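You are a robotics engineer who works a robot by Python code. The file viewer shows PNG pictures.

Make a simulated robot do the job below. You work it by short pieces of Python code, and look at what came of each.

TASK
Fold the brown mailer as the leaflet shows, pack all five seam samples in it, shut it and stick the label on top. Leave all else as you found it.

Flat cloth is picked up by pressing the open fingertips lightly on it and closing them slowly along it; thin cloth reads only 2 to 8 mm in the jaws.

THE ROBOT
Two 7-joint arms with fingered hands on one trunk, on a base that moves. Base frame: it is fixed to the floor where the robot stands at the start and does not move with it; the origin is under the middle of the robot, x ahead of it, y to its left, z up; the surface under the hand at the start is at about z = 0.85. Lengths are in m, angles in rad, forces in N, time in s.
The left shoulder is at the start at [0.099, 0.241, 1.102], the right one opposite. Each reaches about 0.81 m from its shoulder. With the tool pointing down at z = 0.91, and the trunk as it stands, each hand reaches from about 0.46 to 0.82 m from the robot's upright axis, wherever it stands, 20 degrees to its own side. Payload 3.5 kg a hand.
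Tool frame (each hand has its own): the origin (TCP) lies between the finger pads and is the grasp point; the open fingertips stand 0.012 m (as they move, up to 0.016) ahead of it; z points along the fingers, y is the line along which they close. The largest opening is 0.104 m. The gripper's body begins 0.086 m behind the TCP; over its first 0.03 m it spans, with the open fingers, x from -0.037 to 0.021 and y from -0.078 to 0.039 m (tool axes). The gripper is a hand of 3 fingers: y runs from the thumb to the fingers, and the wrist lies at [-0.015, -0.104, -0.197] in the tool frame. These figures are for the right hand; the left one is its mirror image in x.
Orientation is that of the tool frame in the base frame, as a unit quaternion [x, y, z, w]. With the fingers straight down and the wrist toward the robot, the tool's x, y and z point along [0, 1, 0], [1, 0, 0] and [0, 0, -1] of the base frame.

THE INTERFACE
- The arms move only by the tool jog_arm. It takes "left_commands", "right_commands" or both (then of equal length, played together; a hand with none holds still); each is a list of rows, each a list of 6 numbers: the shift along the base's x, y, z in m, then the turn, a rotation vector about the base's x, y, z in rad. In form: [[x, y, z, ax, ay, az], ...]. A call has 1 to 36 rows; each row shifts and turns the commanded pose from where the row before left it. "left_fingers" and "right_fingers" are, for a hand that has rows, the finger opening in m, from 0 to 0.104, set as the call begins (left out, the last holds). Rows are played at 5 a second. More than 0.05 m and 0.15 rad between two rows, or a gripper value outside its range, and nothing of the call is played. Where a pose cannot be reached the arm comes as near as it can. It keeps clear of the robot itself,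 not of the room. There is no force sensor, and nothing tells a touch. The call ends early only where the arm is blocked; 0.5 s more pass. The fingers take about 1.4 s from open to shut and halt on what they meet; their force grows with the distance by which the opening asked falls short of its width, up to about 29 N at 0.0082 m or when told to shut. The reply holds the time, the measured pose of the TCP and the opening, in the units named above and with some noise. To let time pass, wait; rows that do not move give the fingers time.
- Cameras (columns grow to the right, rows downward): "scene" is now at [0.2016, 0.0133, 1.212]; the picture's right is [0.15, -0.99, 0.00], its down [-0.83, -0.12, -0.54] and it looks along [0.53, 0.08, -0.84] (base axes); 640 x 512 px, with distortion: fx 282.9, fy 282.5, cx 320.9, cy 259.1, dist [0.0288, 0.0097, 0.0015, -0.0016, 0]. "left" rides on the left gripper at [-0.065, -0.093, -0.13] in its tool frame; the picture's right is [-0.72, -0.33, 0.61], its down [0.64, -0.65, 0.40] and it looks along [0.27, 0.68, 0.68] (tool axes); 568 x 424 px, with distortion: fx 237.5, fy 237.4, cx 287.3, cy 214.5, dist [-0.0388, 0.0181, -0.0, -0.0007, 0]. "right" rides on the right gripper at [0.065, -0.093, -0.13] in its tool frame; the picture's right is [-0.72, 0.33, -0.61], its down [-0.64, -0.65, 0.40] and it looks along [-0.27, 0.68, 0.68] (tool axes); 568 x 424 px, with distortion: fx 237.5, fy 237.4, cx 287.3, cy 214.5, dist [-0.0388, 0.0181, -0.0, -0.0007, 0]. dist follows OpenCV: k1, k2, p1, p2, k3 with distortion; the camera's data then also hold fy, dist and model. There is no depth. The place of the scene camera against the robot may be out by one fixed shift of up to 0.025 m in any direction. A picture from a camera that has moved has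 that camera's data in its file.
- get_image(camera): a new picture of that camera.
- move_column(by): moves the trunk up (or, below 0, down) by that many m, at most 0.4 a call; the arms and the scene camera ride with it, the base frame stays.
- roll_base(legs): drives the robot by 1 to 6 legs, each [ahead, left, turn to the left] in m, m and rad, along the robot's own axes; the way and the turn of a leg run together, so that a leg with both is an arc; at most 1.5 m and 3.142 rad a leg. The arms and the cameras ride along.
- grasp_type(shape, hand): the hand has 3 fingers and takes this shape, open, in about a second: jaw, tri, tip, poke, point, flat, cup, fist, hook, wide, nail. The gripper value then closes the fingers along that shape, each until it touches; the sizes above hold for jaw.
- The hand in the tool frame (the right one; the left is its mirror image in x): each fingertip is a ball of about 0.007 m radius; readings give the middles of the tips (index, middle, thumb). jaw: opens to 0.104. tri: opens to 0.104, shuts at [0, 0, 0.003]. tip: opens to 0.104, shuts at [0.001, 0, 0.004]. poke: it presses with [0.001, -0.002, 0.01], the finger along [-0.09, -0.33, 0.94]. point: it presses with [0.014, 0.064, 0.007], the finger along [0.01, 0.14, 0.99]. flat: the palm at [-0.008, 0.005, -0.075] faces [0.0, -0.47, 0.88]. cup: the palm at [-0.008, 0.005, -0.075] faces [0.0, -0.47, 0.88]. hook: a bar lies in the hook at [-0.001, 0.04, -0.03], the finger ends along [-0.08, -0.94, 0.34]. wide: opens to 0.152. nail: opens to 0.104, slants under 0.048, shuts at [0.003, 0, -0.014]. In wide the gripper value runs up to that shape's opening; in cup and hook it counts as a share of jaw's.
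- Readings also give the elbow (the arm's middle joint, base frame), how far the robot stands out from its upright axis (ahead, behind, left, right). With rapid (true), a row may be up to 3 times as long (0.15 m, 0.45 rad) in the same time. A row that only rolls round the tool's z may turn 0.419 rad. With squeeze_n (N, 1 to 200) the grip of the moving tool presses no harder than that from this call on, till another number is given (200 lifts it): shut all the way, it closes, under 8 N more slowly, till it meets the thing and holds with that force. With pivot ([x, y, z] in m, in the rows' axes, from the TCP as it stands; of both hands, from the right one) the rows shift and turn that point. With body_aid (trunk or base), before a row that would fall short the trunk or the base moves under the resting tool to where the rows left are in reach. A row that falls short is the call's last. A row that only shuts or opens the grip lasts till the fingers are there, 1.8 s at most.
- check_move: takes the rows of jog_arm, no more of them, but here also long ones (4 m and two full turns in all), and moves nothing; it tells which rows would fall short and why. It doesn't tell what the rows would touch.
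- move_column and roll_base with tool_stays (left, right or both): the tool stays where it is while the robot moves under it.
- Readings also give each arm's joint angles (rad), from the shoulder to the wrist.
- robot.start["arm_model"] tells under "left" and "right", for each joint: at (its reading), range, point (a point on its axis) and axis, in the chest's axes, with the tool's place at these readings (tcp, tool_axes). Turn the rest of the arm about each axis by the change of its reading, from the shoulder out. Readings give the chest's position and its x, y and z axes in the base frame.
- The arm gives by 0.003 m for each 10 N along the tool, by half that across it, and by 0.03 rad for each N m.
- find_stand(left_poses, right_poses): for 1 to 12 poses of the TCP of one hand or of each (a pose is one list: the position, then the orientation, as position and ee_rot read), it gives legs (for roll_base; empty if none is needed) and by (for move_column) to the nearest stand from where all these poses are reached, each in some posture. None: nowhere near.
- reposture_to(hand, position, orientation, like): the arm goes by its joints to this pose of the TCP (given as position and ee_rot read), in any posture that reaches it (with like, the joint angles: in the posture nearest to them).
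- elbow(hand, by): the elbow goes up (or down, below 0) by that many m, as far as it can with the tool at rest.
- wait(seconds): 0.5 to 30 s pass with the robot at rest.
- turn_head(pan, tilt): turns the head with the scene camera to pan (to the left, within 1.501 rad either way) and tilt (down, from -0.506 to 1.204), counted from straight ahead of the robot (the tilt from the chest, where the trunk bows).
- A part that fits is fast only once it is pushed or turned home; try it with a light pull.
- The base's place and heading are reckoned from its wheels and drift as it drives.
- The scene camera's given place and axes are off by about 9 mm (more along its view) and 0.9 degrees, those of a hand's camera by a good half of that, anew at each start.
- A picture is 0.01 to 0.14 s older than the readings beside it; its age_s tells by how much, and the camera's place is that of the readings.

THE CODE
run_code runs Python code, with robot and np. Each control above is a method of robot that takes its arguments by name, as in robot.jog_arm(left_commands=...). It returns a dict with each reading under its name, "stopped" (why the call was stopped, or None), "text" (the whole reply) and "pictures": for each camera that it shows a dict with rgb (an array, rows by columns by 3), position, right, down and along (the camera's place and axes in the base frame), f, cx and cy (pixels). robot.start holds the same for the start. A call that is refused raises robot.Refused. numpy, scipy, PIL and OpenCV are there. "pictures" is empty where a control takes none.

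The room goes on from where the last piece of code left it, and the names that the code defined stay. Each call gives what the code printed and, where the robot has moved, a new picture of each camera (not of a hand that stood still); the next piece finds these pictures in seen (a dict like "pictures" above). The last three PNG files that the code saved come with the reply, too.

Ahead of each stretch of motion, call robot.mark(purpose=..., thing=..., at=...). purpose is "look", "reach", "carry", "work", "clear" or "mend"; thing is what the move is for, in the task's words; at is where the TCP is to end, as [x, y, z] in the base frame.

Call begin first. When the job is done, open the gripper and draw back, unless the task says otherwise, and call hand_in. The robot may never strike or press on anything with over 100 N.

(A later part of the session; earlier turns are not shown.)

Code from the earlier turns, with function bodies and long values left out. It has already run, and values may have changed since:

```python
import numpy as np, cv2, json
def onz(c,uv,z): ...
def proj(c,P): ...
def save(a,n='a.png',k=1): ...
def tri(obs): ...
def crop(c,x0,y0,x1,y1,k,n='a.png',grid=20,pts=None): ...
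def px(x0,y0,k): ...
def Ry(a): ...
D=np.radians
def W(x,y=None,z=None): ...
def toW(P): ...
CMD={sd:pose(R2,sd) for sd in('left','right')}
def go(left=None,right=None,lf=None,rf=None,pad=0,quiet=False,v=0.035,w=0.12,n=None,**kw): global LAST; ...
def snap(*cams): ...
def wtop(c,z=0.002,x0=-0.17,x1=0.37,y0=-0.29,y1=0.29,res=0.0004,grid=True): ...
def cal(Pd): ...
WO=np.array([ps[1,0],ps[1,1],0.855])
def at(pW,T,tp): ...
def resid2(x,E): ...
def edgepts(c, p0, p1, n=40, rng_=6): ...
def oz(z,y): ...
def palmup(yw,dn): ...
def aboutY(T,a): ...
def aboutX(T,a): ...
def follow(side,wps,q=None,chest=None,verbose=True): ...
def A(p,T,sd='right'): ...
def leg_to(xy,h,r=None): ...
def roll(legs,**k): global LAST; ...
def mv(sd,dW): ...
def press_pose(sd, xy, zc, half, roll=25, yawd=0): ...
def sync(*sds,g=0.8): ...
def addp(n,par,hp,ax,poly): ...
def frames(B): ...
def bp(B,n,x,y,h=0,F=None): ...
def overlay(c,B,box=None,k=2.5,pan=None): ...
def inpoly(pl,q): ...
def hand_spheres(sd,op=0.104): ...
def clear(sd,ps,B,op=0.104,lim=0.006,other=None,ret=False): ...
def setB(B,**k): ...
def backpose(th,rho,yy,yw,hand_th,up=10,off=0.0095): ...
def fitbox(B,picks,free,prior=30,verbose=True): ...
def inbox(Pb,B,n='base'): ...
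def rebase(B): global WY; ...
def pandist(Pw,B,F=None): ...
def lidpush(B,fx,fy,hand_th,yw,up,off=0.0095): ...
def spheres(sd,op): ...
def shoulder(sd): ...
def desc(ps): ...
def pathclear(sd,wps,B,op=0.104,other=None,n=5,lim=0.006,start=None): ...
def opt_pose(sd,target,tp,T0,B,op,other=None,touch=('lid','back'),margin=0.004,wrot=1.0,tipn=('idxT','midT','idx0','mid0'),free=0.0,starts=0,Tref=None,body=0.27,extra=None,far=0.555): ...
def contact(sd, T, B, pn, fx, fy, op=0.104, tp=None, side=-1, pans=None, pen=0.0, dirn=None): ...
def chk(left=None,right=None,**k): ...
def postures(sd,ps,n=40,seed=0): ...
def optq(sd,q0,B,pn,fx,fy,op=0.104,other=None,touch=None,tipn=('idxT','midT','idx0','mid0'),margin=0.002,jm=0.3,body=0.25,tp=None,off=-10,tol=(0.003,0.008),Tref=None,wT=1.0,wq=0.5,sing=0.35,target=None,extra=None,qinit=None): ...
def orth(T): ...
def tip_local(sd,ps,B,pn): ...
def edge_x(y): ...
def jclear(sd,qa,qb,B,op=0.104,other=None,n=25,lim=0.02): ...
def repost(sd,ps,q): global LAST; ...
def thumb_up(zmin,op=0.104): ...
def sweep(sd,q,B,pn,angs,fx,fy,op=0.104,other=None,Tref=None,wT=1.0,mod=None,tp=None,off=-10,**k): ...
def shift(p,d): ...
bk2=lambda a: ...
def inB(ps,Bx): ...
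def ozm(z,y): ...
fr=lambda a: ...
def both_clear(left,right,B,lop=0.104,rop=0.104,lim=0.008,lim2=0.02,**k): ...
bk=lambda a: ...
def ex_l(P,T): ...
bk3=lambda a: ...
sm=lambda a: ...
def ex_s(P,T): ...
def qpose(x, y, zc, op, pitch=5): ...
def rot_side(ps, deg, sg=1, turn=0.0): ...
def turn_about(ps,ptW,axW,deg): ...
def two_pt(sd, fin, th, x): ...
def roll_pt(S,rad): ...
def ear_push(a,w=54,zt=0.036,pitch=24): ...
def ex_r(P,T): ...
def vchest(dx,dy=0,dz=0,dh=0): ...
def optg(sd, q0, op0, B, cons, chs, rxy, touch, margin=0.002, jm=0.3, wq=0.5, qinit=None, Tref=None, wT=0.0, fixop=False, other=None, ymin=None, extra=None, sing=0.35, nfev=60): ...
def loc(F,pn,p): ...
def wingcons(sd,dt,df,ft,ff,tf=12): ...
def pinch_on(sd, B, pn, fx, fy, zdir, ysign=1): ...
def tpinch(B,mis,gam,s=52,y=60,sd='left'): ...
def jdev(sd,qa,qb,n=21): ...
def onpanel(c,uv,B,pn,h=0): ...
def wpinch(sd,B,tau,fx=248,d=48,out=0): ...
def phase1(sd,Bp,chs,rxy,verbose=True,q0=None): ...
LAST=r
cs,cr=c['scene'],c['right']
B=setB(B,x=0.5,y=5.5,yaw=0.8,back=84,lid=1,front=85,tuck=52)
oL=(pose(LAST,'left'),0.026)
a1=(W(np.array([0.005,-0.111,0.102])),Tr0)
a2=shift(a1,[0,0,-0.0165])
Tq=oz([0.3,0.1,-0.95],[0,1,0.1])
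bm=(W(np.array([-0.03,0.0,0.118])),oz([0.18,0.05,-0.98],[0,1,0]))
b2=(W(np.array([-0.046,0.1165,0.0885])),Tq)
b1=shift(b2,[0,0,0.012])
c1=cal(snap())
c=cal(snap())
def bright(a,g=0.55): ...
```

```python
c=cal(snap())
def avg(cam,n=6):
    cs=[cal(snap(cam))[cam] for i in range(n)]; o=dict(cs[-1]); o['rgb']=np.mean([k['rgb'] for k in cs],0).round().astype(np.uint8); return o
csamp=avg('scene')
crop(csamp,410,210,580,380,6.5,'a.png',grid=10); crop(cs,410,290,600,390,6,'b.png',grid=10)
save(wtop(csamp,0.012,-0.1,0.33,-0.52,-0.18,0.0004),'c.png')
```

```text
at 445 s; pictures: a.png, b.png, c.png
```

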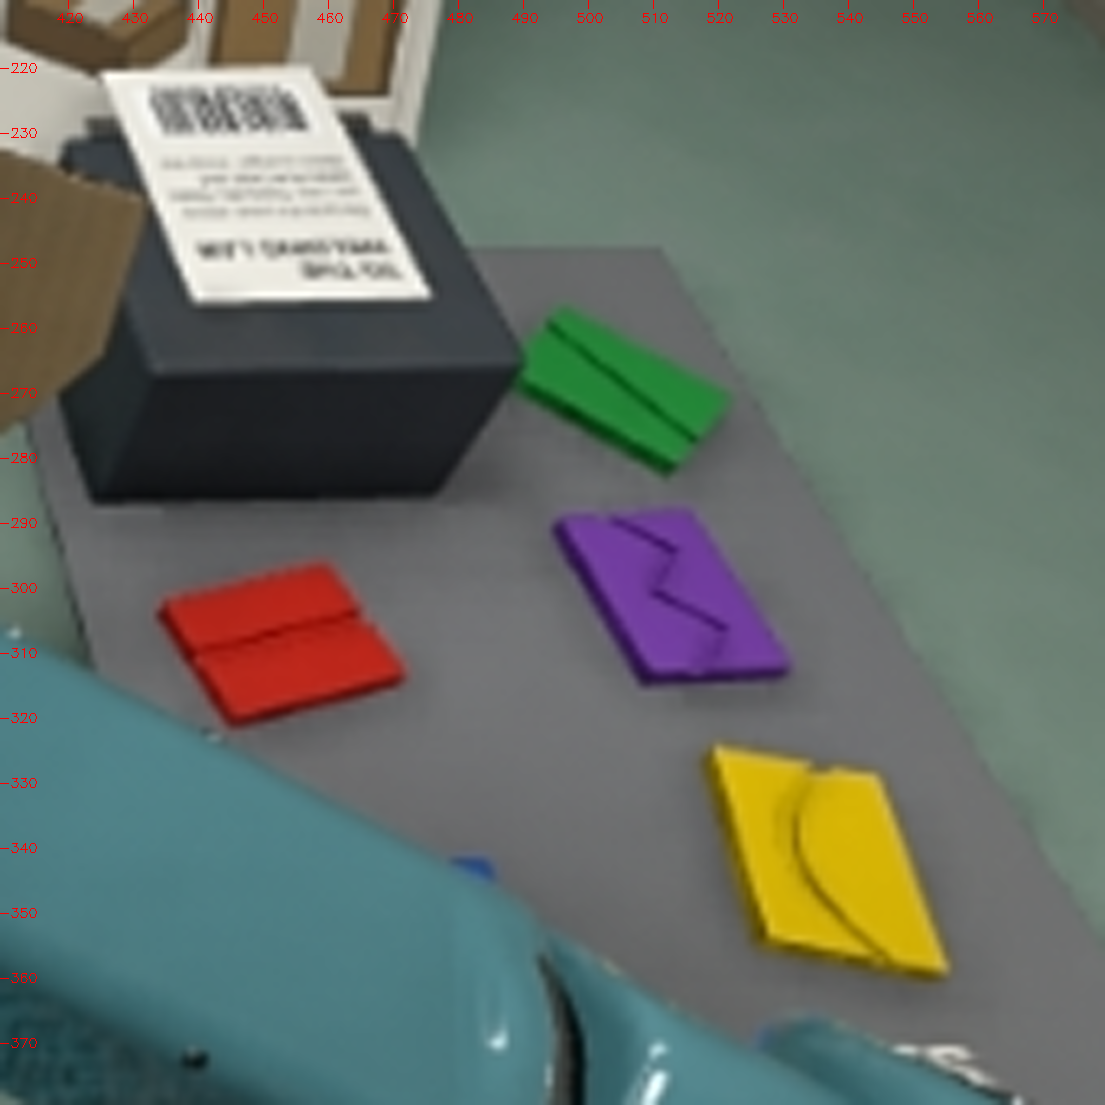

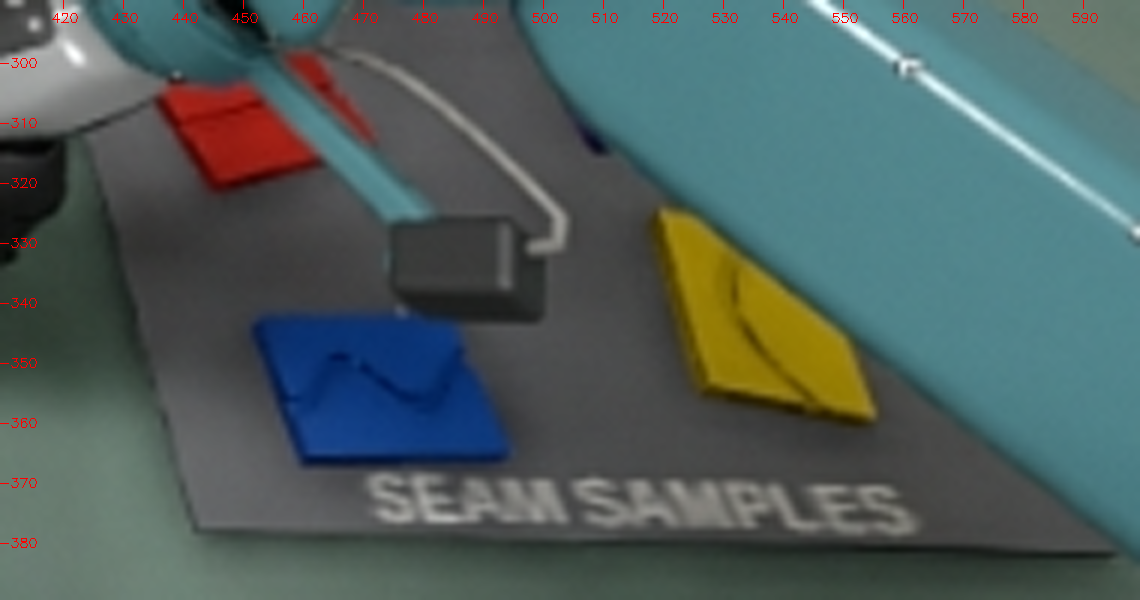

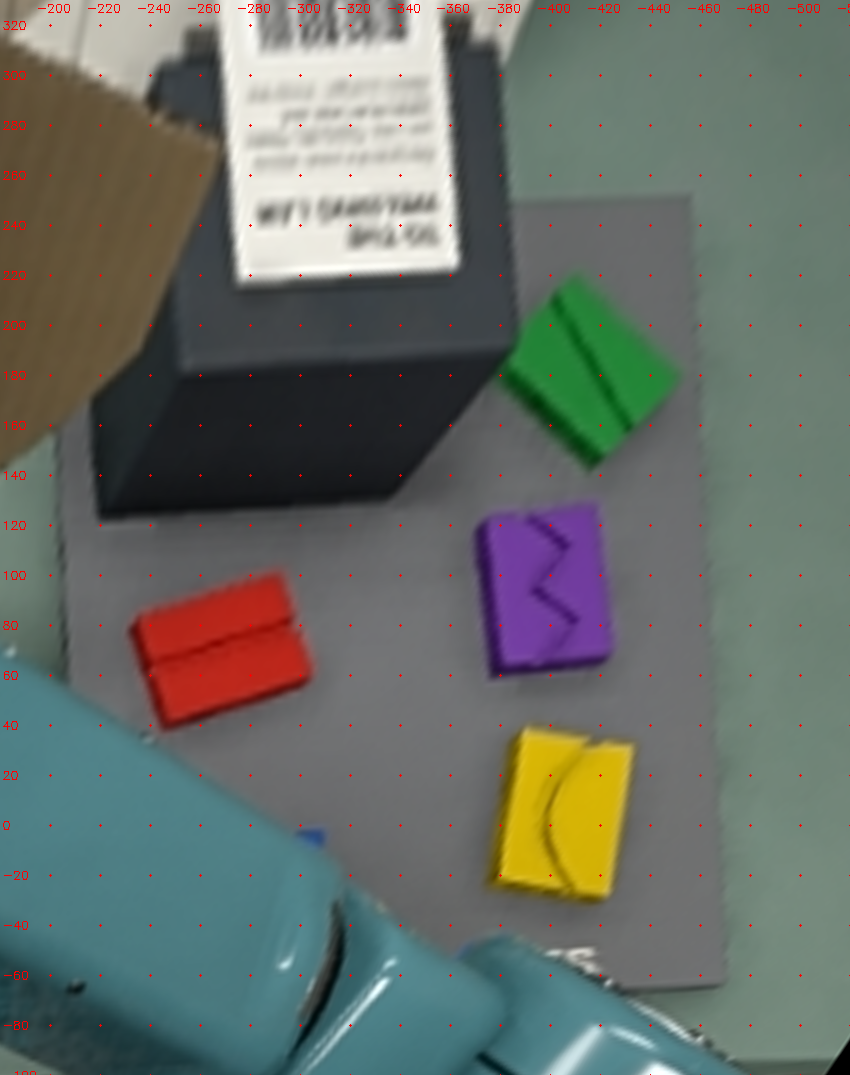

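```python
robot.mark(purpose='work',thing='top of the left inner wall (tabs home)',at=shift(CMD['right'],[0,0,-0.002])[0].tolist())
r=go(right=[shift(CMD['right'],[0,0,-0.002])],n=1,pad=1)
def yawT(deg,tilt=0): 
    a=D(deg); y=np.array([np.cos(a),np.sin(a),0]); return oz(np.array([0,0,-1])*np.cos(D(tilt))+y*np.sin(D(tilt)),y)
h1=shift(CMD['right'],[0,0,0.028]); h2=(W(np.array([-0.03,-0.05,0.14])),yawT(55,0)); h3=(W(np.array([-0.028,-0.2,0.125])),yawT(15)); h4=(W(np.array([-0.027,-0.277,0.06])),yawT(2))
l1=shift(CMD['left'],[0,0,0.04]); l2=shift(CMD['left'],[-0.003,0.002,0.08]); l3=(W(np.array([0.015,0.2,0.17])),oz([0,-0.2,-0.98],[0,-1,0.2]))
follow('right',[h1,h2,h3,h4]); B=setB(B,x=-8,yaw=-2.5)
pathclear('right',[h1,h2,h3,h4],B,0.06,other=oL,lim=0.012,n=4)
chk(right=[h1,h2,h3,h4],v=0.04,w=0.14)
```

```text
left wide w 0.0298 TCP [ 17.4 120.5  29. ] err [-2.6 -1.5 -0.5] rot [-0.   0.1 -0. ] q [ 0.91  0.64 -1.1   1.58  1.48 -1.11 -0.89]
   tipsW [[11.8, 99.4, 24.8], [28.9, 98.5, 25.3], [17.1, 143.7, 26.2]] tool [[-6.2, 20.9, 4.2], [10.8, 22.3, 3.7], [0.4, -23.2, 2.8]]
right jaw w 0.0 TCP [-46.1 116.8  89.7] err [-0.1  0.3  6.2] rot [ 0.4 -0.4  0.4] q [ 0.71  0.15 -1.08  1.89  0.61 -1.18 -0.35]
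   tipsW [[-51.4, 116.2, 85.9], [-36.9, 121.9, 88.8], [-44.3, 118.6, 89.8]] tool [[6.2, -1.0, 1.9], [-8.4, 4.9, 4.2], [-1.7, 1.8, 0.6]]
[ 0.75  0.13 -1.06  1.92  0.63 -1.26 -0.31] 0.0 elbow [-0.16 -0.25  0.18] wrist [-0.09 -0.01  0.29]
[ 0.64  0.42 -0.7   2.22  0.75 -1.59  0.15] 0.0 elbow [-0.19 -0.35  0.18] wrist [-0.08 -0.14  0.34]
[ 0.29  0.7  -0.38  2.45  0.51 -1.63  0.58] 0.0 elbow [-0.28 -0.43  0.19] wrist [-0.13 -0.24  0.32]
[-0.03  0.8  -0.21  2.33  0.39 -1.35  0.66] 0.0 elbow [-0.35 -0.46  0.2 ] wrist [-0.13 -0.3   0.26]
1.2 [('other', 'midT', 6.3)]
every row is in reach
at 446 s; pictures: scene
```

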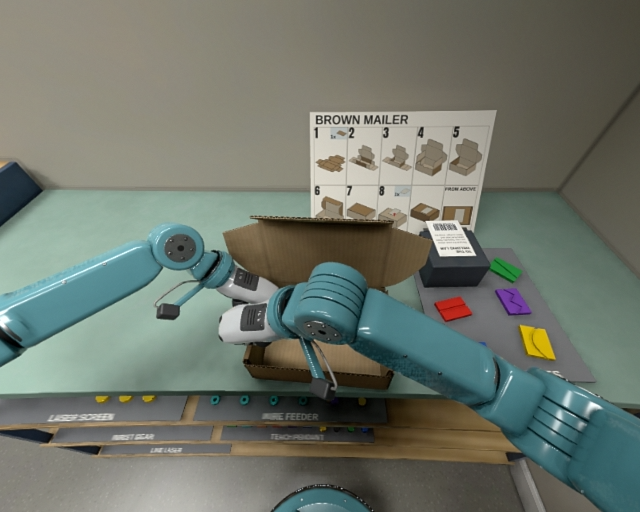

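```python
robot.mark(purpose='reach',thing='blue seam sample',at=W(np.array([-0.025,-0.277,0.011])).tolist())
h15=(W(np.array([-0.046,0.06,0.13])),oz([0.15,0.05,-0.98],[0.15,1,0]))
r=go(right=[h1,h15],v=0.03,quiet=True,rf=0.01)
r=go(right=[h2,h3,h4],v=0.042,w=0.145,rf=0.07)
c=cal(snap()); cr=avg('right',4); save(cr['rgb'],'a.png',2); crop(c['scene'],225,280,415,395,6,'b.png')
```

```text
left wide w 0.0298 TCP [ 18.  121.   28.6] err [-2.  -1.  -0.9] rot [-0.   0.1 -0. ] q [ 0.91  0.64 -1.1   1.58  1.48 -1.11 -0.89]
   tipsW [[12.4, 99.9, 24.4], [29.4, 99.0, 24.9], [17.7, 144.2, 25.8]] tool [[-6.2, 20.9, 4.2], [10.8, 22.3, 3.7], [0.4, -23.2, 2.8]]
right jaw w 0.0701 TCP [ -26.  -277.1   59.8] err [ 1.  -0.1 -0.2] rot [0.1 0.1 0.5] q [-0.03  0.81 -0.2   2.33  0.4  -1.34  0.65]
   tipsW [[15.3, -269.2, 54.9], [16.4, -286.5, 55.8], [-68.9, -279.4, 56.4]] tool [[6.1, 41.6, 4.8], [-11.2, 41.9, 3.9], [-0.4, -43.0, 3.5]]
at 450 s; pictures: scene, right, a.png, b.png
```

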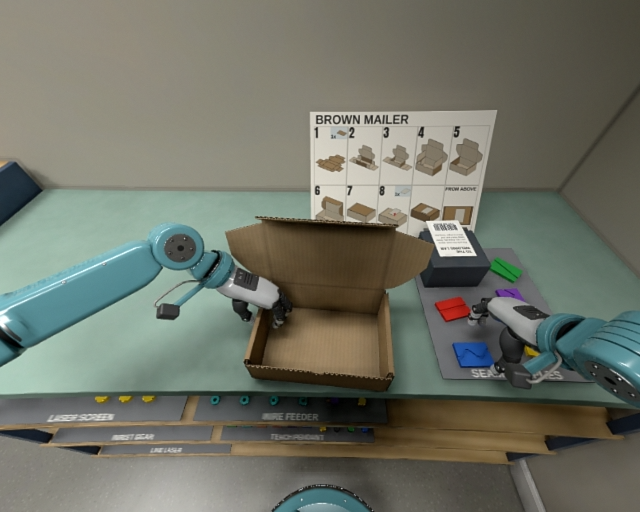

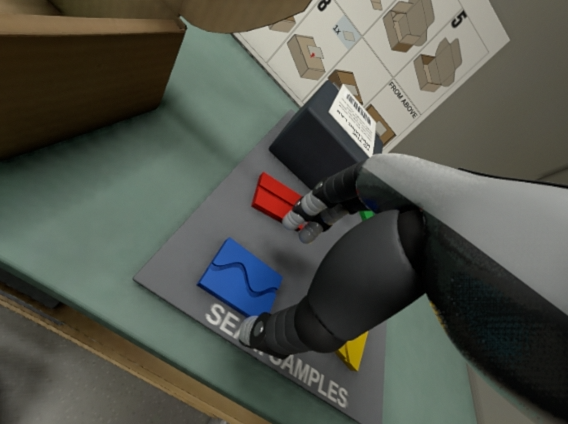

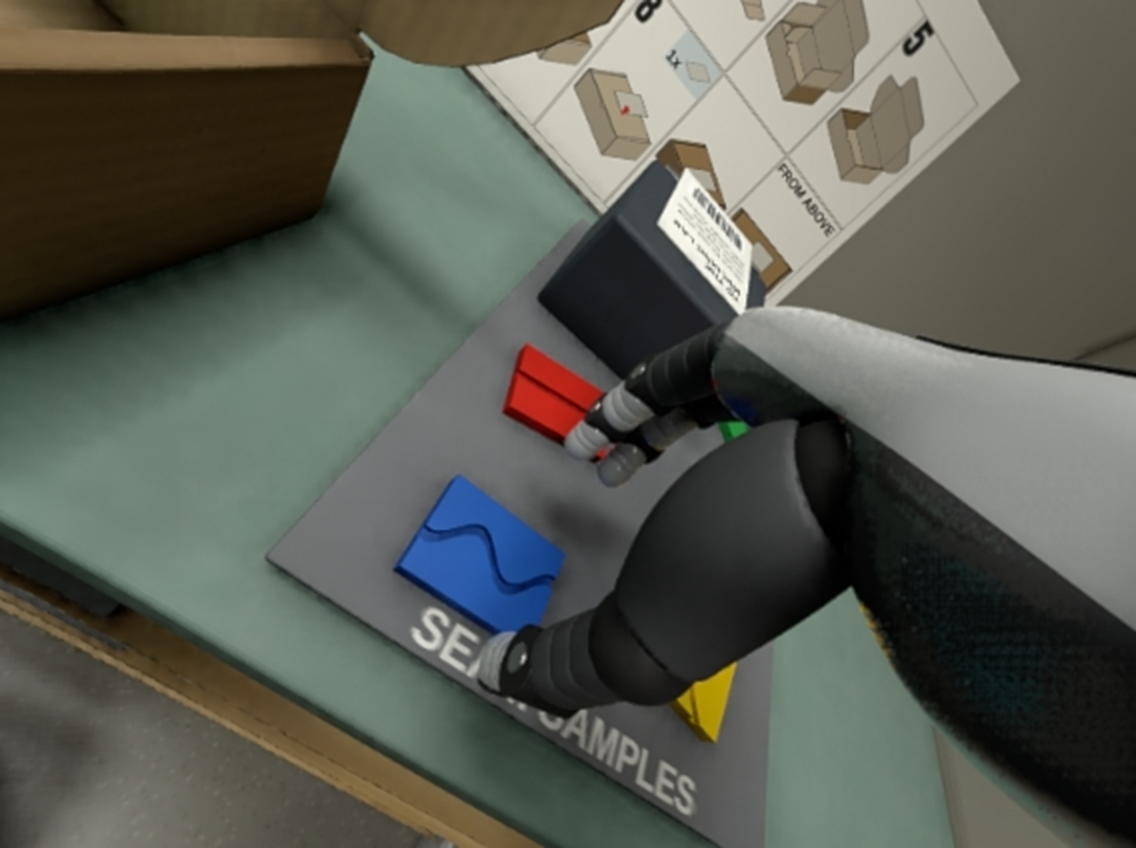

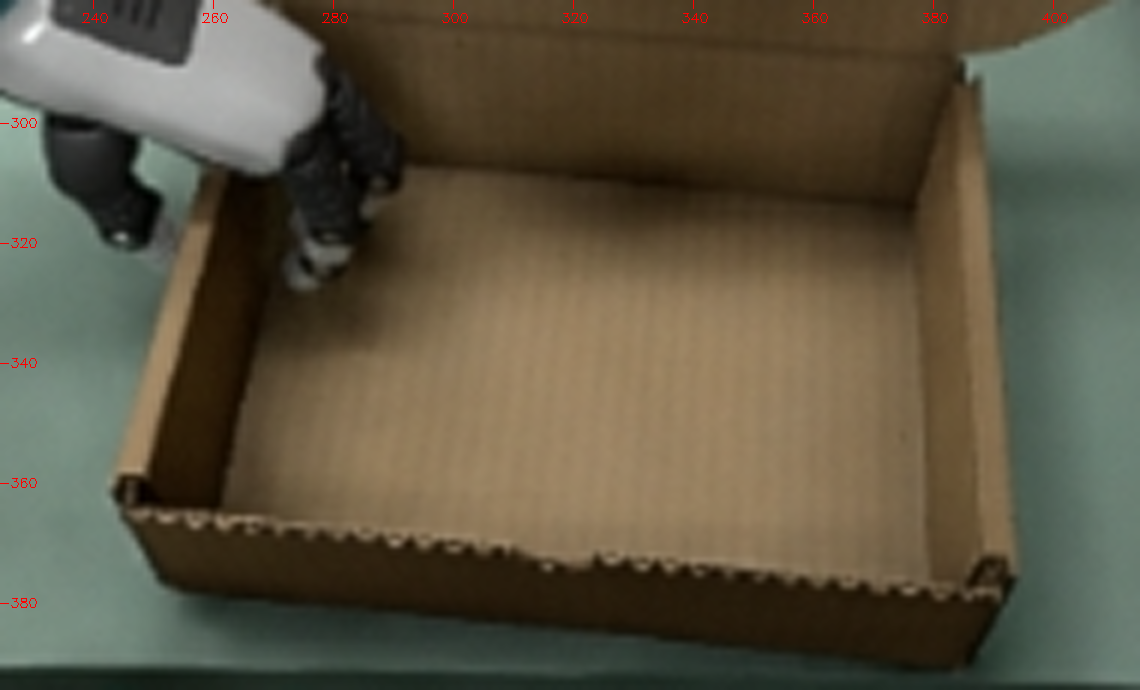

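```python
crop(cr,185,225,300,330,10,'a.png',grid=10); crop(cr,235,70,400,240,6.5,'b.png',grid=10); cs=avg('scene',4); crop(cs,410,210,560,385,6.5,'c.png',grid=10)
```

```text
at 450 s; pictures: a.png, b.png, c.png
```

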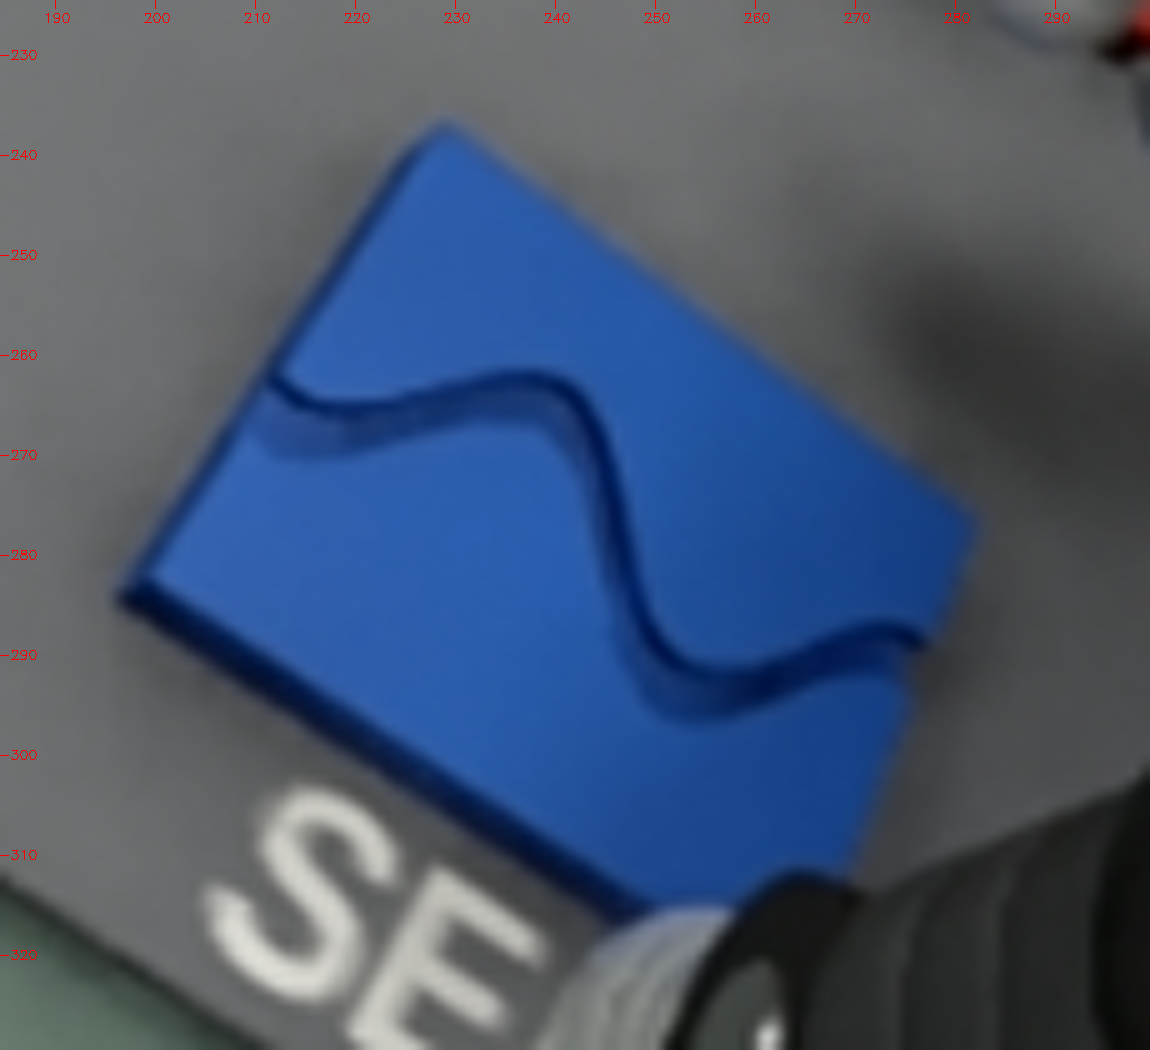

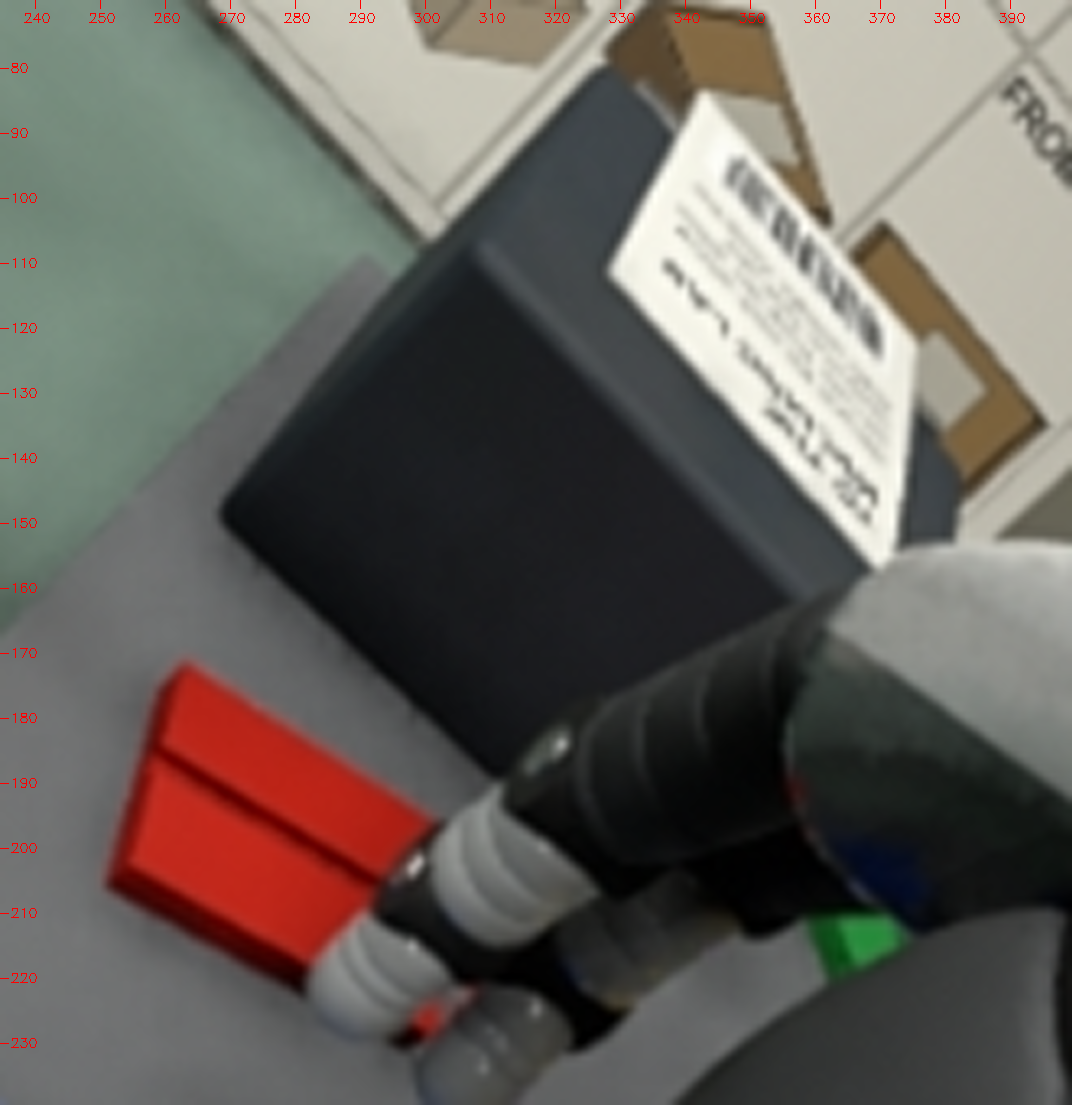

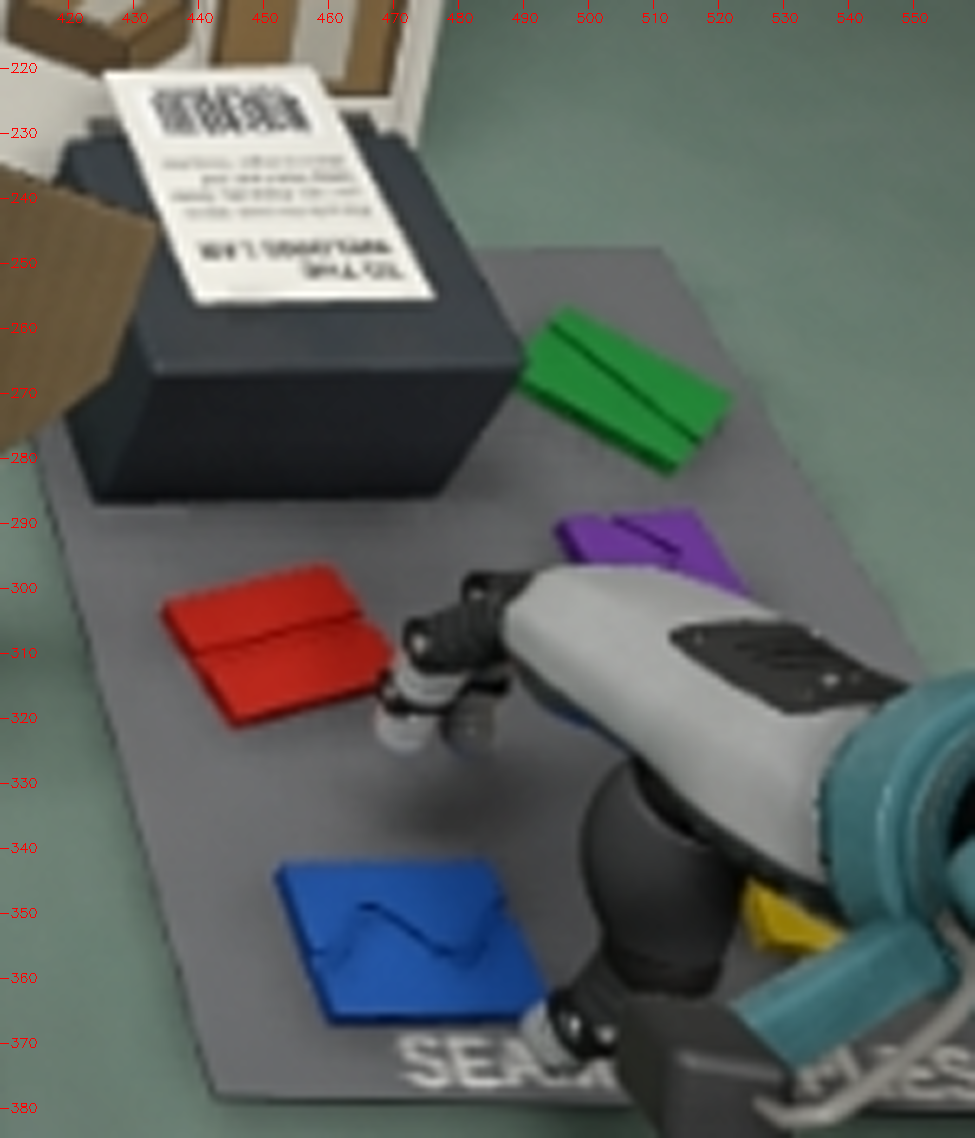

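```python
A=px(185,225,10); Bq=px(235,70,6.5); S=px(410,210,6.5); R2=px(0,0,2)
def T_(*obs):
    X,e=tri(obs); return (toW(X)*1000).round(1),e
print('blue FL top',T_((cr,A(152,577)),(cs,S(332,1013)))); print('blue BL',T_((cr,A(447,119)),(cs,S(282,862)))); print('blue BR',T_((cr,A(979,521)),(cs,S(486,860))))
print('red FL',T_((cr,Bq(122,870)),(cs,S(238,716)))); print('red BL',T_((cr,Bq(187,659)),(cs,S(166,600))))
print('mat FL',T_((cr,R2(266,558)),(cs,S(213,1098))))
print('disp base FL',T_((cr,Bq(219,517)),(cs,S(95,502))),'top FL',T_((cr,Bq(474,243)),(cs,S(156,367))),'top BL',T_((cr,Bq(603,63)),(cs,S(68,142))))
lab={'FL':T_((cr,Bq(607,271)),(cs,S(198,303))),'FR':T_((cr,Bq(884,574)),(cs,S(436,298))),'BL':T_((cr,Bq(705,88)),(cs,S(104,71))),'BR':T_((cr,Bq(919,345)),(cs,S(316,66)))}; print(lab)
def height(c,uvb,uvt,z0):
    p=onz(c,uvb,0.851+z0)[0]; zs=np.linspace(0,0.02,81); e=[np.linalg.norm(proj(c,p+[0,0,z])[0]-uvt) for z in zs]; return (toW(p)*1000).round(1),zs[np.argmin(e)]*1000,min(e).round(2)
print(height(cr,A(112,601),A(152,577),0.002),height(cr,Bq(105,885),Bq(122,870),0.002))
for z in (0.007,0.009,0.011): print(z,[(toW(onz(cr,A(*p),0.851+z))[0,:2]*1000).round(1).tolist() for p in ((152,577),(447,119),(979,521),(645,900))],[(toW(onz(cs,S(*p),0.851+z))[0,:2]*1000).round(1).tolist() for p in ((332,1013),(282,862),(486,860))])
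```

```text
blue FL top (array([ -51.4, -249.1,   15.4]), [[0.3, -0.4], [0.0, 0.2]])
blue BL (array([  -8.8, -245.9,   17.8]), [[0.5, -0.2], [-0.1, 0.2]])
blue BR (array([  -3.3, -306.4,   14.7]), [[0.3, 0.0], [-0.1, 0.1]])
red FL (array([  40.4, -246.2,   13.6]), [[1.3, -0.3], [-0.4, 0.5]])
red BL (array([  80.9, -232.5,   16.7]), [[0.6, -0.1], [-0.2, 0.2]])
mat FL (array([ -72.2, -214.6,    5.9]), [[-0.2, 0.3], [-0.0, -0.1]])
disp base FL (array([ 124.8, -220.3,    9.3]), [[0.5, -0.0], [-0.2, 0.2]]) top FL (array([ 126.2, -220.4,   80.4]), [[1.1, 0.1], [-0.5, 0.3]]) top BL (array([ 230.6, -212.9,   79.9]), [[0.3, 0.0], [-0.2, 0.1]])
{'FL': (array([ 152.3, -239. ,   82.8]), [[0.7, 0.1], [-0.3, 0.2]]), 'FR': (array([ 156.8, -313.9,   83.3]), [[1.3, 0.5], [-0.9, 0.2]]), 'BL': (array([ 266.7, -231.8,   82. ]), [[0.3, 0.1], [-0.2, 0.1]]), 'BR': (array([ 273.3, -309.2,   80.8]), [[0.4, 0.2], [-0.3, 0.1]])}
(array([ -49.9, -249.9,    2. ]), np.float64(8.5), np.float64(0.05)) (array([  44.7, -246.2,    2. ]), np.float64(5.25), np.float64(0.06))
0.007 [[-48.6, -250.5], [-2.4, -247.2], [1.6, -309.9], [-45.5, -297.3]] [[-47.7, -253.0], [-3.1, -251.1], [0.6, -311.1]]
0.009 [[-49.4, -250.1], [-3.7, -246.9], [0.3, -309.0], [-46.3, -296.5]] [[-48.5, -252.1], [-4.1, -250.2], [-0.4, -309.9]]
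0.011 [[-50.1, -249.8], [-4.9, -246.7], [-1.0, -308.0], [-47.1, -295.6]] [[-49.3, -251.2], [-5.1, -249.3], [-1.3, -308.8]]
at 450 s; pictures: none, as the robot has not moved
```

```python
def grasp_pose(x,y,yaw,z=0.0115,tilt=0): return at([x/1000,y/1000,z],yawT(yaw,tilt),[-0.0012,0,0])
g=grasp_pose(-26,-278.5,3.8)
robot.mark(purpose='reach',thing='blue seam sample',at=g[0].tolist())
l2=shift(CMD['left'],[-0.002,0.001,0.075])
r=go(right=[shift(g,[0,0,0.02]),g],left=[l2],rf=0.06,lf=0.036,v=0.018)
l3=(W(np.array([0.02,0.205,0.175])),oz([0,-0.2,-0.98],[0,-1,0.2]))
r=go(right=[shift(g,[0,0,0.0001])],rf=0.03,n=1,pad=2,squeeze_n=12)
c=cal(snap()); crop(c['right'],200,170,400,370,5,'a.png'); crop(c['scene'],205,200,455,400,4.6,'b.png',grid=10)
```

```text
left wide w 0.0356 TCP [ 14.6 122.2 103.6] err [-3.4 -0.8 -0.9] rot [ 0.  0. -0.] q [ 1.01  0.69 -1.04  1.73  1.53 -1.23 -0.75]
   tipsW [[9.5, 96.9, 99.6], [26.5, 97.7, 99.3], [14.9, 148.5, 100.4]] tool [[-5.8, 25.2, 4.0], [11.2, 24.9, 4.3], [1.1, -26.3, 3.2]]
right jaw w 0.0589 TCP [ -25.  -277.4   18.5] err [ 1.1 -0.1  7. ] rot [ 0.1 -0.5  0.1] q [-0.08  0.78 -0.25  2.22  0.33 -1.19  0.61]
   tipsW [[9.9, -269.3, 14.5], [12.0, -285.8, 14.7], [-63.9, -280.1, 15.5]] tool [[5.7, 35.3, 4.3], [-10.9, 36.3, 4.1], [-0.1, -39.1, 2.7]]
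left wide w 0.0356 TCP [ 14.3 122.2 103.4] err [-3.7 -0.8 -1.1] rot [-0.1  0.1 -0. ] q [ 1.01  0.69 -1.04  1.73  1.53 -1.23 -0.75]
   tipsW [[9.2, 96.8, 99.5], [26.2, 97.6, 99.1], [14.6, 148.5, 100.1]] tool [[-5.8, 25.2, 4.0], [11.2, 24.9, 4.3], [1.1, -26.3, 3.2]]
right jaw w 0.0396 TCP [ -26.2 -276.1   18.4] err [-0.1  1.2  6.8] rot [0.1 0.2 0.1] q [-0.07  0.78 -0.25  2.22  0.35 -1.2   0.61]
   tipsW [[-4.4, -268.6, 15.6], [-3.9, -286.0, 15.0], [-59.8, -278.1, 15.9]] tool [[6.0, 22.2, 2.7], [-11.4, 21.6, 3.3], [0.3, -33.7, 2.6]]
at 453 s; pictures: scene, right, left, a.png, b.png
```

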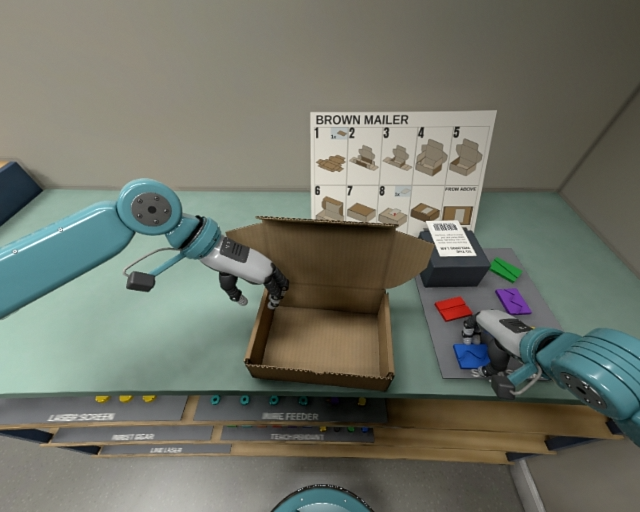

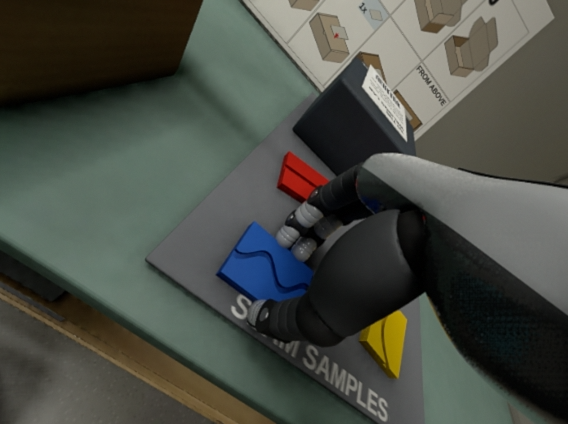

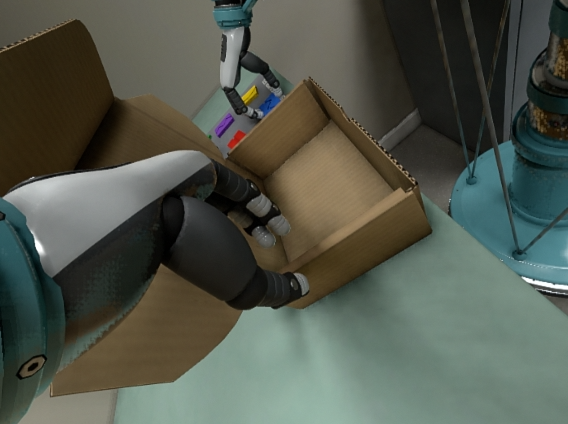

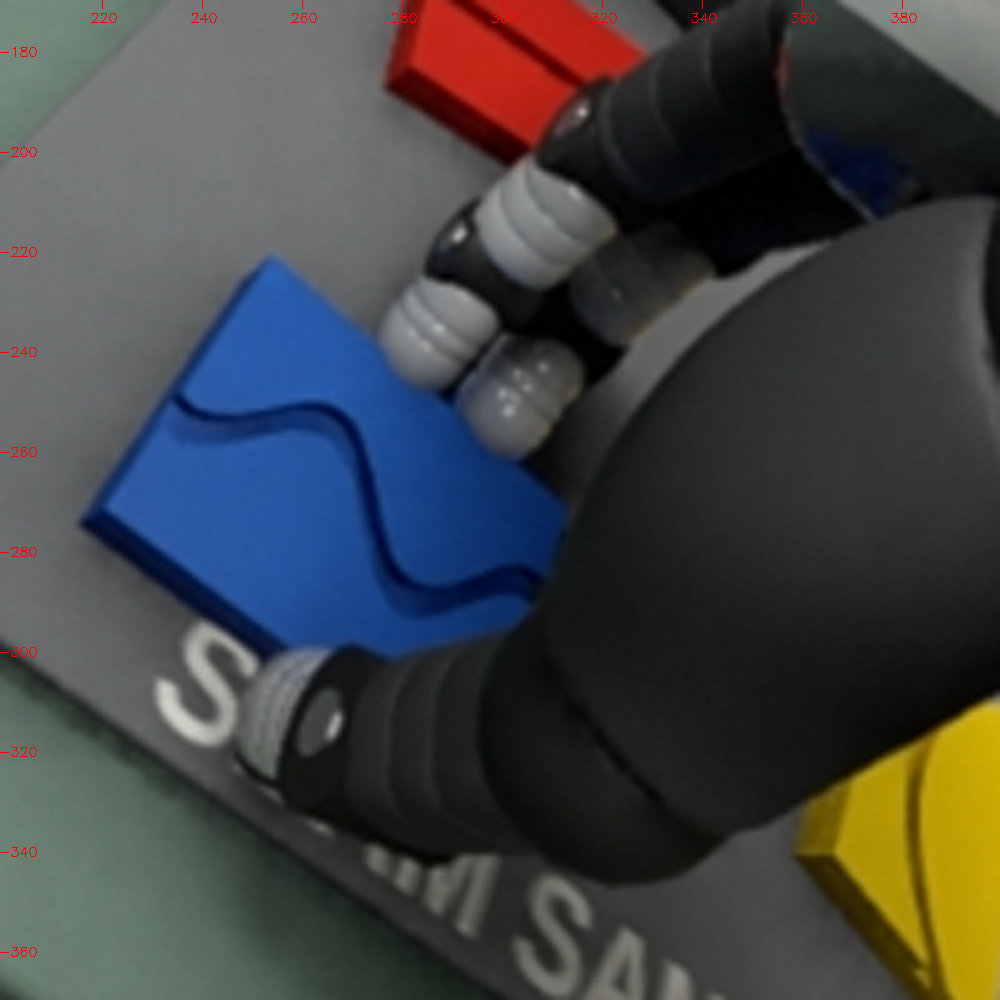

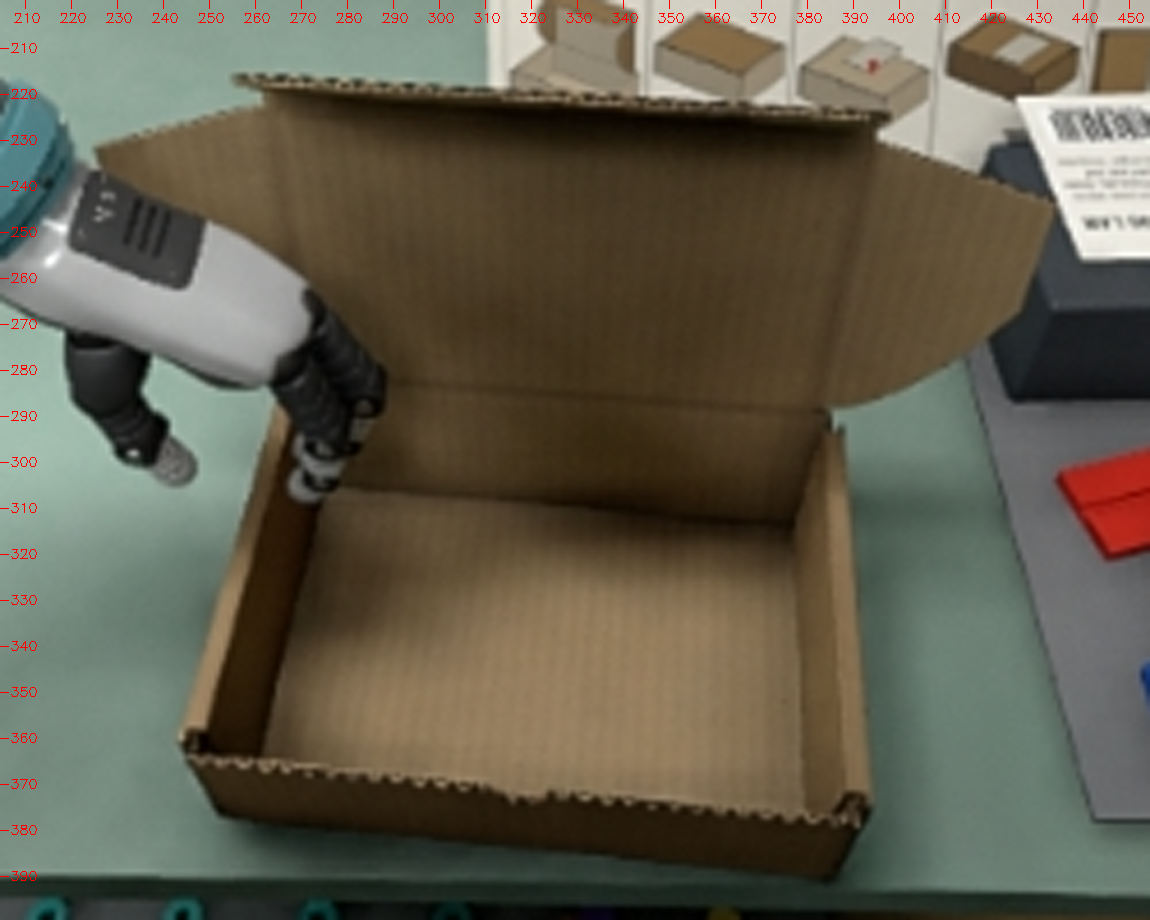

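```python
S=px(205,200,4.6); cs=c['scene']
picks=[(cs,'wingL',271,175.5,S(96,150)),(cs,'wingR',271,-175.5,S(1055,208)),(cs,'wingR',216,-175.5,S(1019,313)),(cs,'lid',294,107.5,S(262,104)),(cs,'lid',294,-107.5,S(876,141)),(cs,'lid',154,-107.5,S(826,409)),
(cs,'front',-153,114,S(186,756)),(cs,'front',-153,-114,S(862,822)),(cs,'front',-143,0,S(524,802)),(cs,'base',-77.5,115,S(220,815)),(cs,'base',-77.5,-115,S(832,882)),(cs,'base',74.5,-109,S(795,525)),(cs,'tuck',373,85,S(258,78))]
B=fitbox(B,picks,['x','y','yaw','front','back','lid','tuck'],prior=8)
save(overlay(c['left'],B,(0,0,460,424),2.4),'a.png')
print(toW(np.array(LAST['right_elbow'])),LAST['chest position'])
```

```text
{'x': -13.7, 'y': 2.7, 'yaw': -3.0, 'front': 84.7, 'back': 83.0, 'lid': 1.0, 'tuck': 51.0} res [[0.7, -0.4], [-0.1, 0.2], [-0.8, 1.1], [1.5, 1.0], [-0.9, 0.8], [-2.7, 0.0], [1.5, 0.9], [-1.4, 0.2], [-1.0, -1.0], [3.0, 1.0], [-2.1, -1.0], [-0.6, 0.2], [3.2, 0.2]]
[-0.3607 -0.4487  0.1892] [0.0197, -0.0527, 1.2646]
at 453 s; pictures: a.png
```

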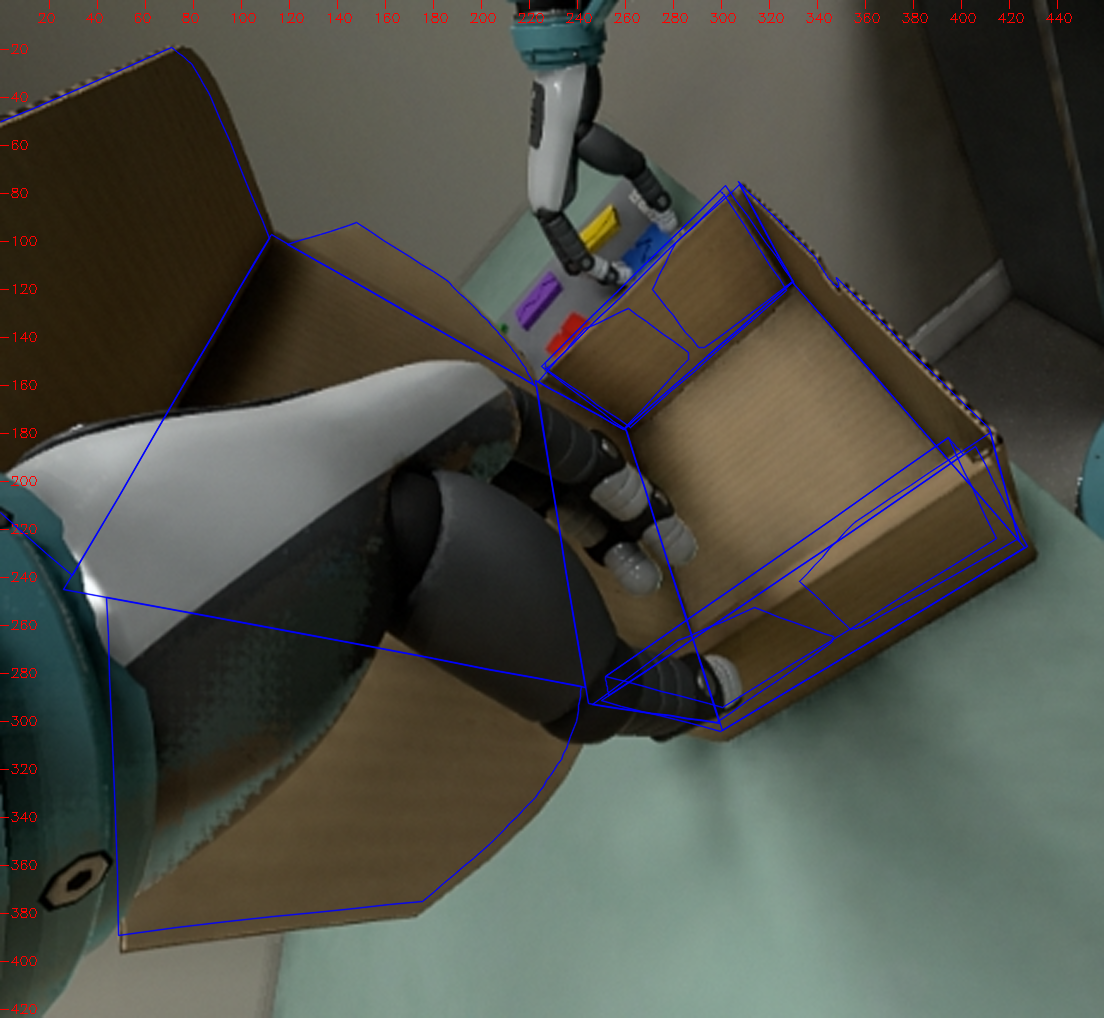

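```python
B=rebase(B); YO=3.0   # sample yaws measured before the rebase are +3 deg in the new box axes
WO0=WO.copy()
pl=grasp_pose(0,45,2,z=0.016)
robot.mark(purpose='carry',thing='blue seam sample',at=pl[0].tolist())
g0=CMD['right']
r=go(right=[shift(g0,[-0.002,0,0.0075])],n=1,pad=1,quiet=True)
r=go(right=[shift(g0,[-0.002,0,0.03])],n=2)
l3=(W(np.array([0.03,0.205,0.175])),oz([0,-0.2,-0.98],[0,-1,0.2]))
up1=(W(np.array([0.0,-0.235,0.105])),yawT(6)); up2=(W(np.array([0.004,-0.1,0.122])),yawT(5)); up3=(W(np.array([0.002,0.03,0.1])),yawT(3))
pathclear('right',[up1,up2,up3,pl],B,0.05,other=(l3,0.036),lim=0.012,n=5); follow('right',[up1,up2,up3,pl]); chk(right=[up1,up2,up3,pl],left=[l3],v=0.04)
crop(cal(snap('right'))['right'],200,170,400,370,4,'a.png')
```

```text
left wide w 0.0356 TCP [ 23.7 119.9 104.6] err [-1.7 -1.9  0.1] rot [-0.   0.1 -0. ] q [ 1.01  0.69 -1.04  1.73  1.53 -1.23 -0.75]
   tipsW [[20.0, 94.3, 100.6], [36.9, 96.0, 100.3], [22.7, 146.2, 101.4]] tool [[-5.8, 25.2, 4.0], [11.2, 24.9, 4.3], [1.1, -26.3, 3.2]]
right jaw w 0.0383 TCP [  -0.6 -281.    41.2] err [-0.8 -0.8 -0.4] rot [-0.1  0.2  0.1] q [-0.06  0.8  -0.22  2.29  0.38 -1.27  0.63]
   tipsW [[20.5, -272.2, 37.4], [23.0, -289.1, 36.7], [-30.5, -284.6, 38.8]] tool [[6.2, 22.0, 3.7], [-10.9, 22.5, 4.4], [0.0, -30.1, 2.5]]
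4.0 [('base', 'idxT', 3.3), ('bench', 'idxT', 5.5)]
[ 0.18  0.7  -0.32  2.43  0.37 -1.62  0.69] 0.0 elbow [-0.27 -0.45  0.18] wrist [-0.1  -0.26  0.3 ]
[ 0.49  0.3  -0.73  2.3   0.06 -1.92  0.8 ] 0.0 elbow [-0.19 -0.33  0.15] wrist [-0.1  -0.12  0.32]
[ 0.58 -0.04 -0.97  1.93 -0.16 -1.89  0.94] 0.0 elbow [-0.18 -0.22  0.16] wrist [-0.1   0.01  0.3 ]
[ 0.49 -0.02 -1.05  1.72 -0.23 -1.64  1.06] 0.0 elbow [-0.2  -0.22  0.14] wrist [-0.1   0.03  0.21]
every row is in reach
at 454 s; pictures: scene, right, a.png
```

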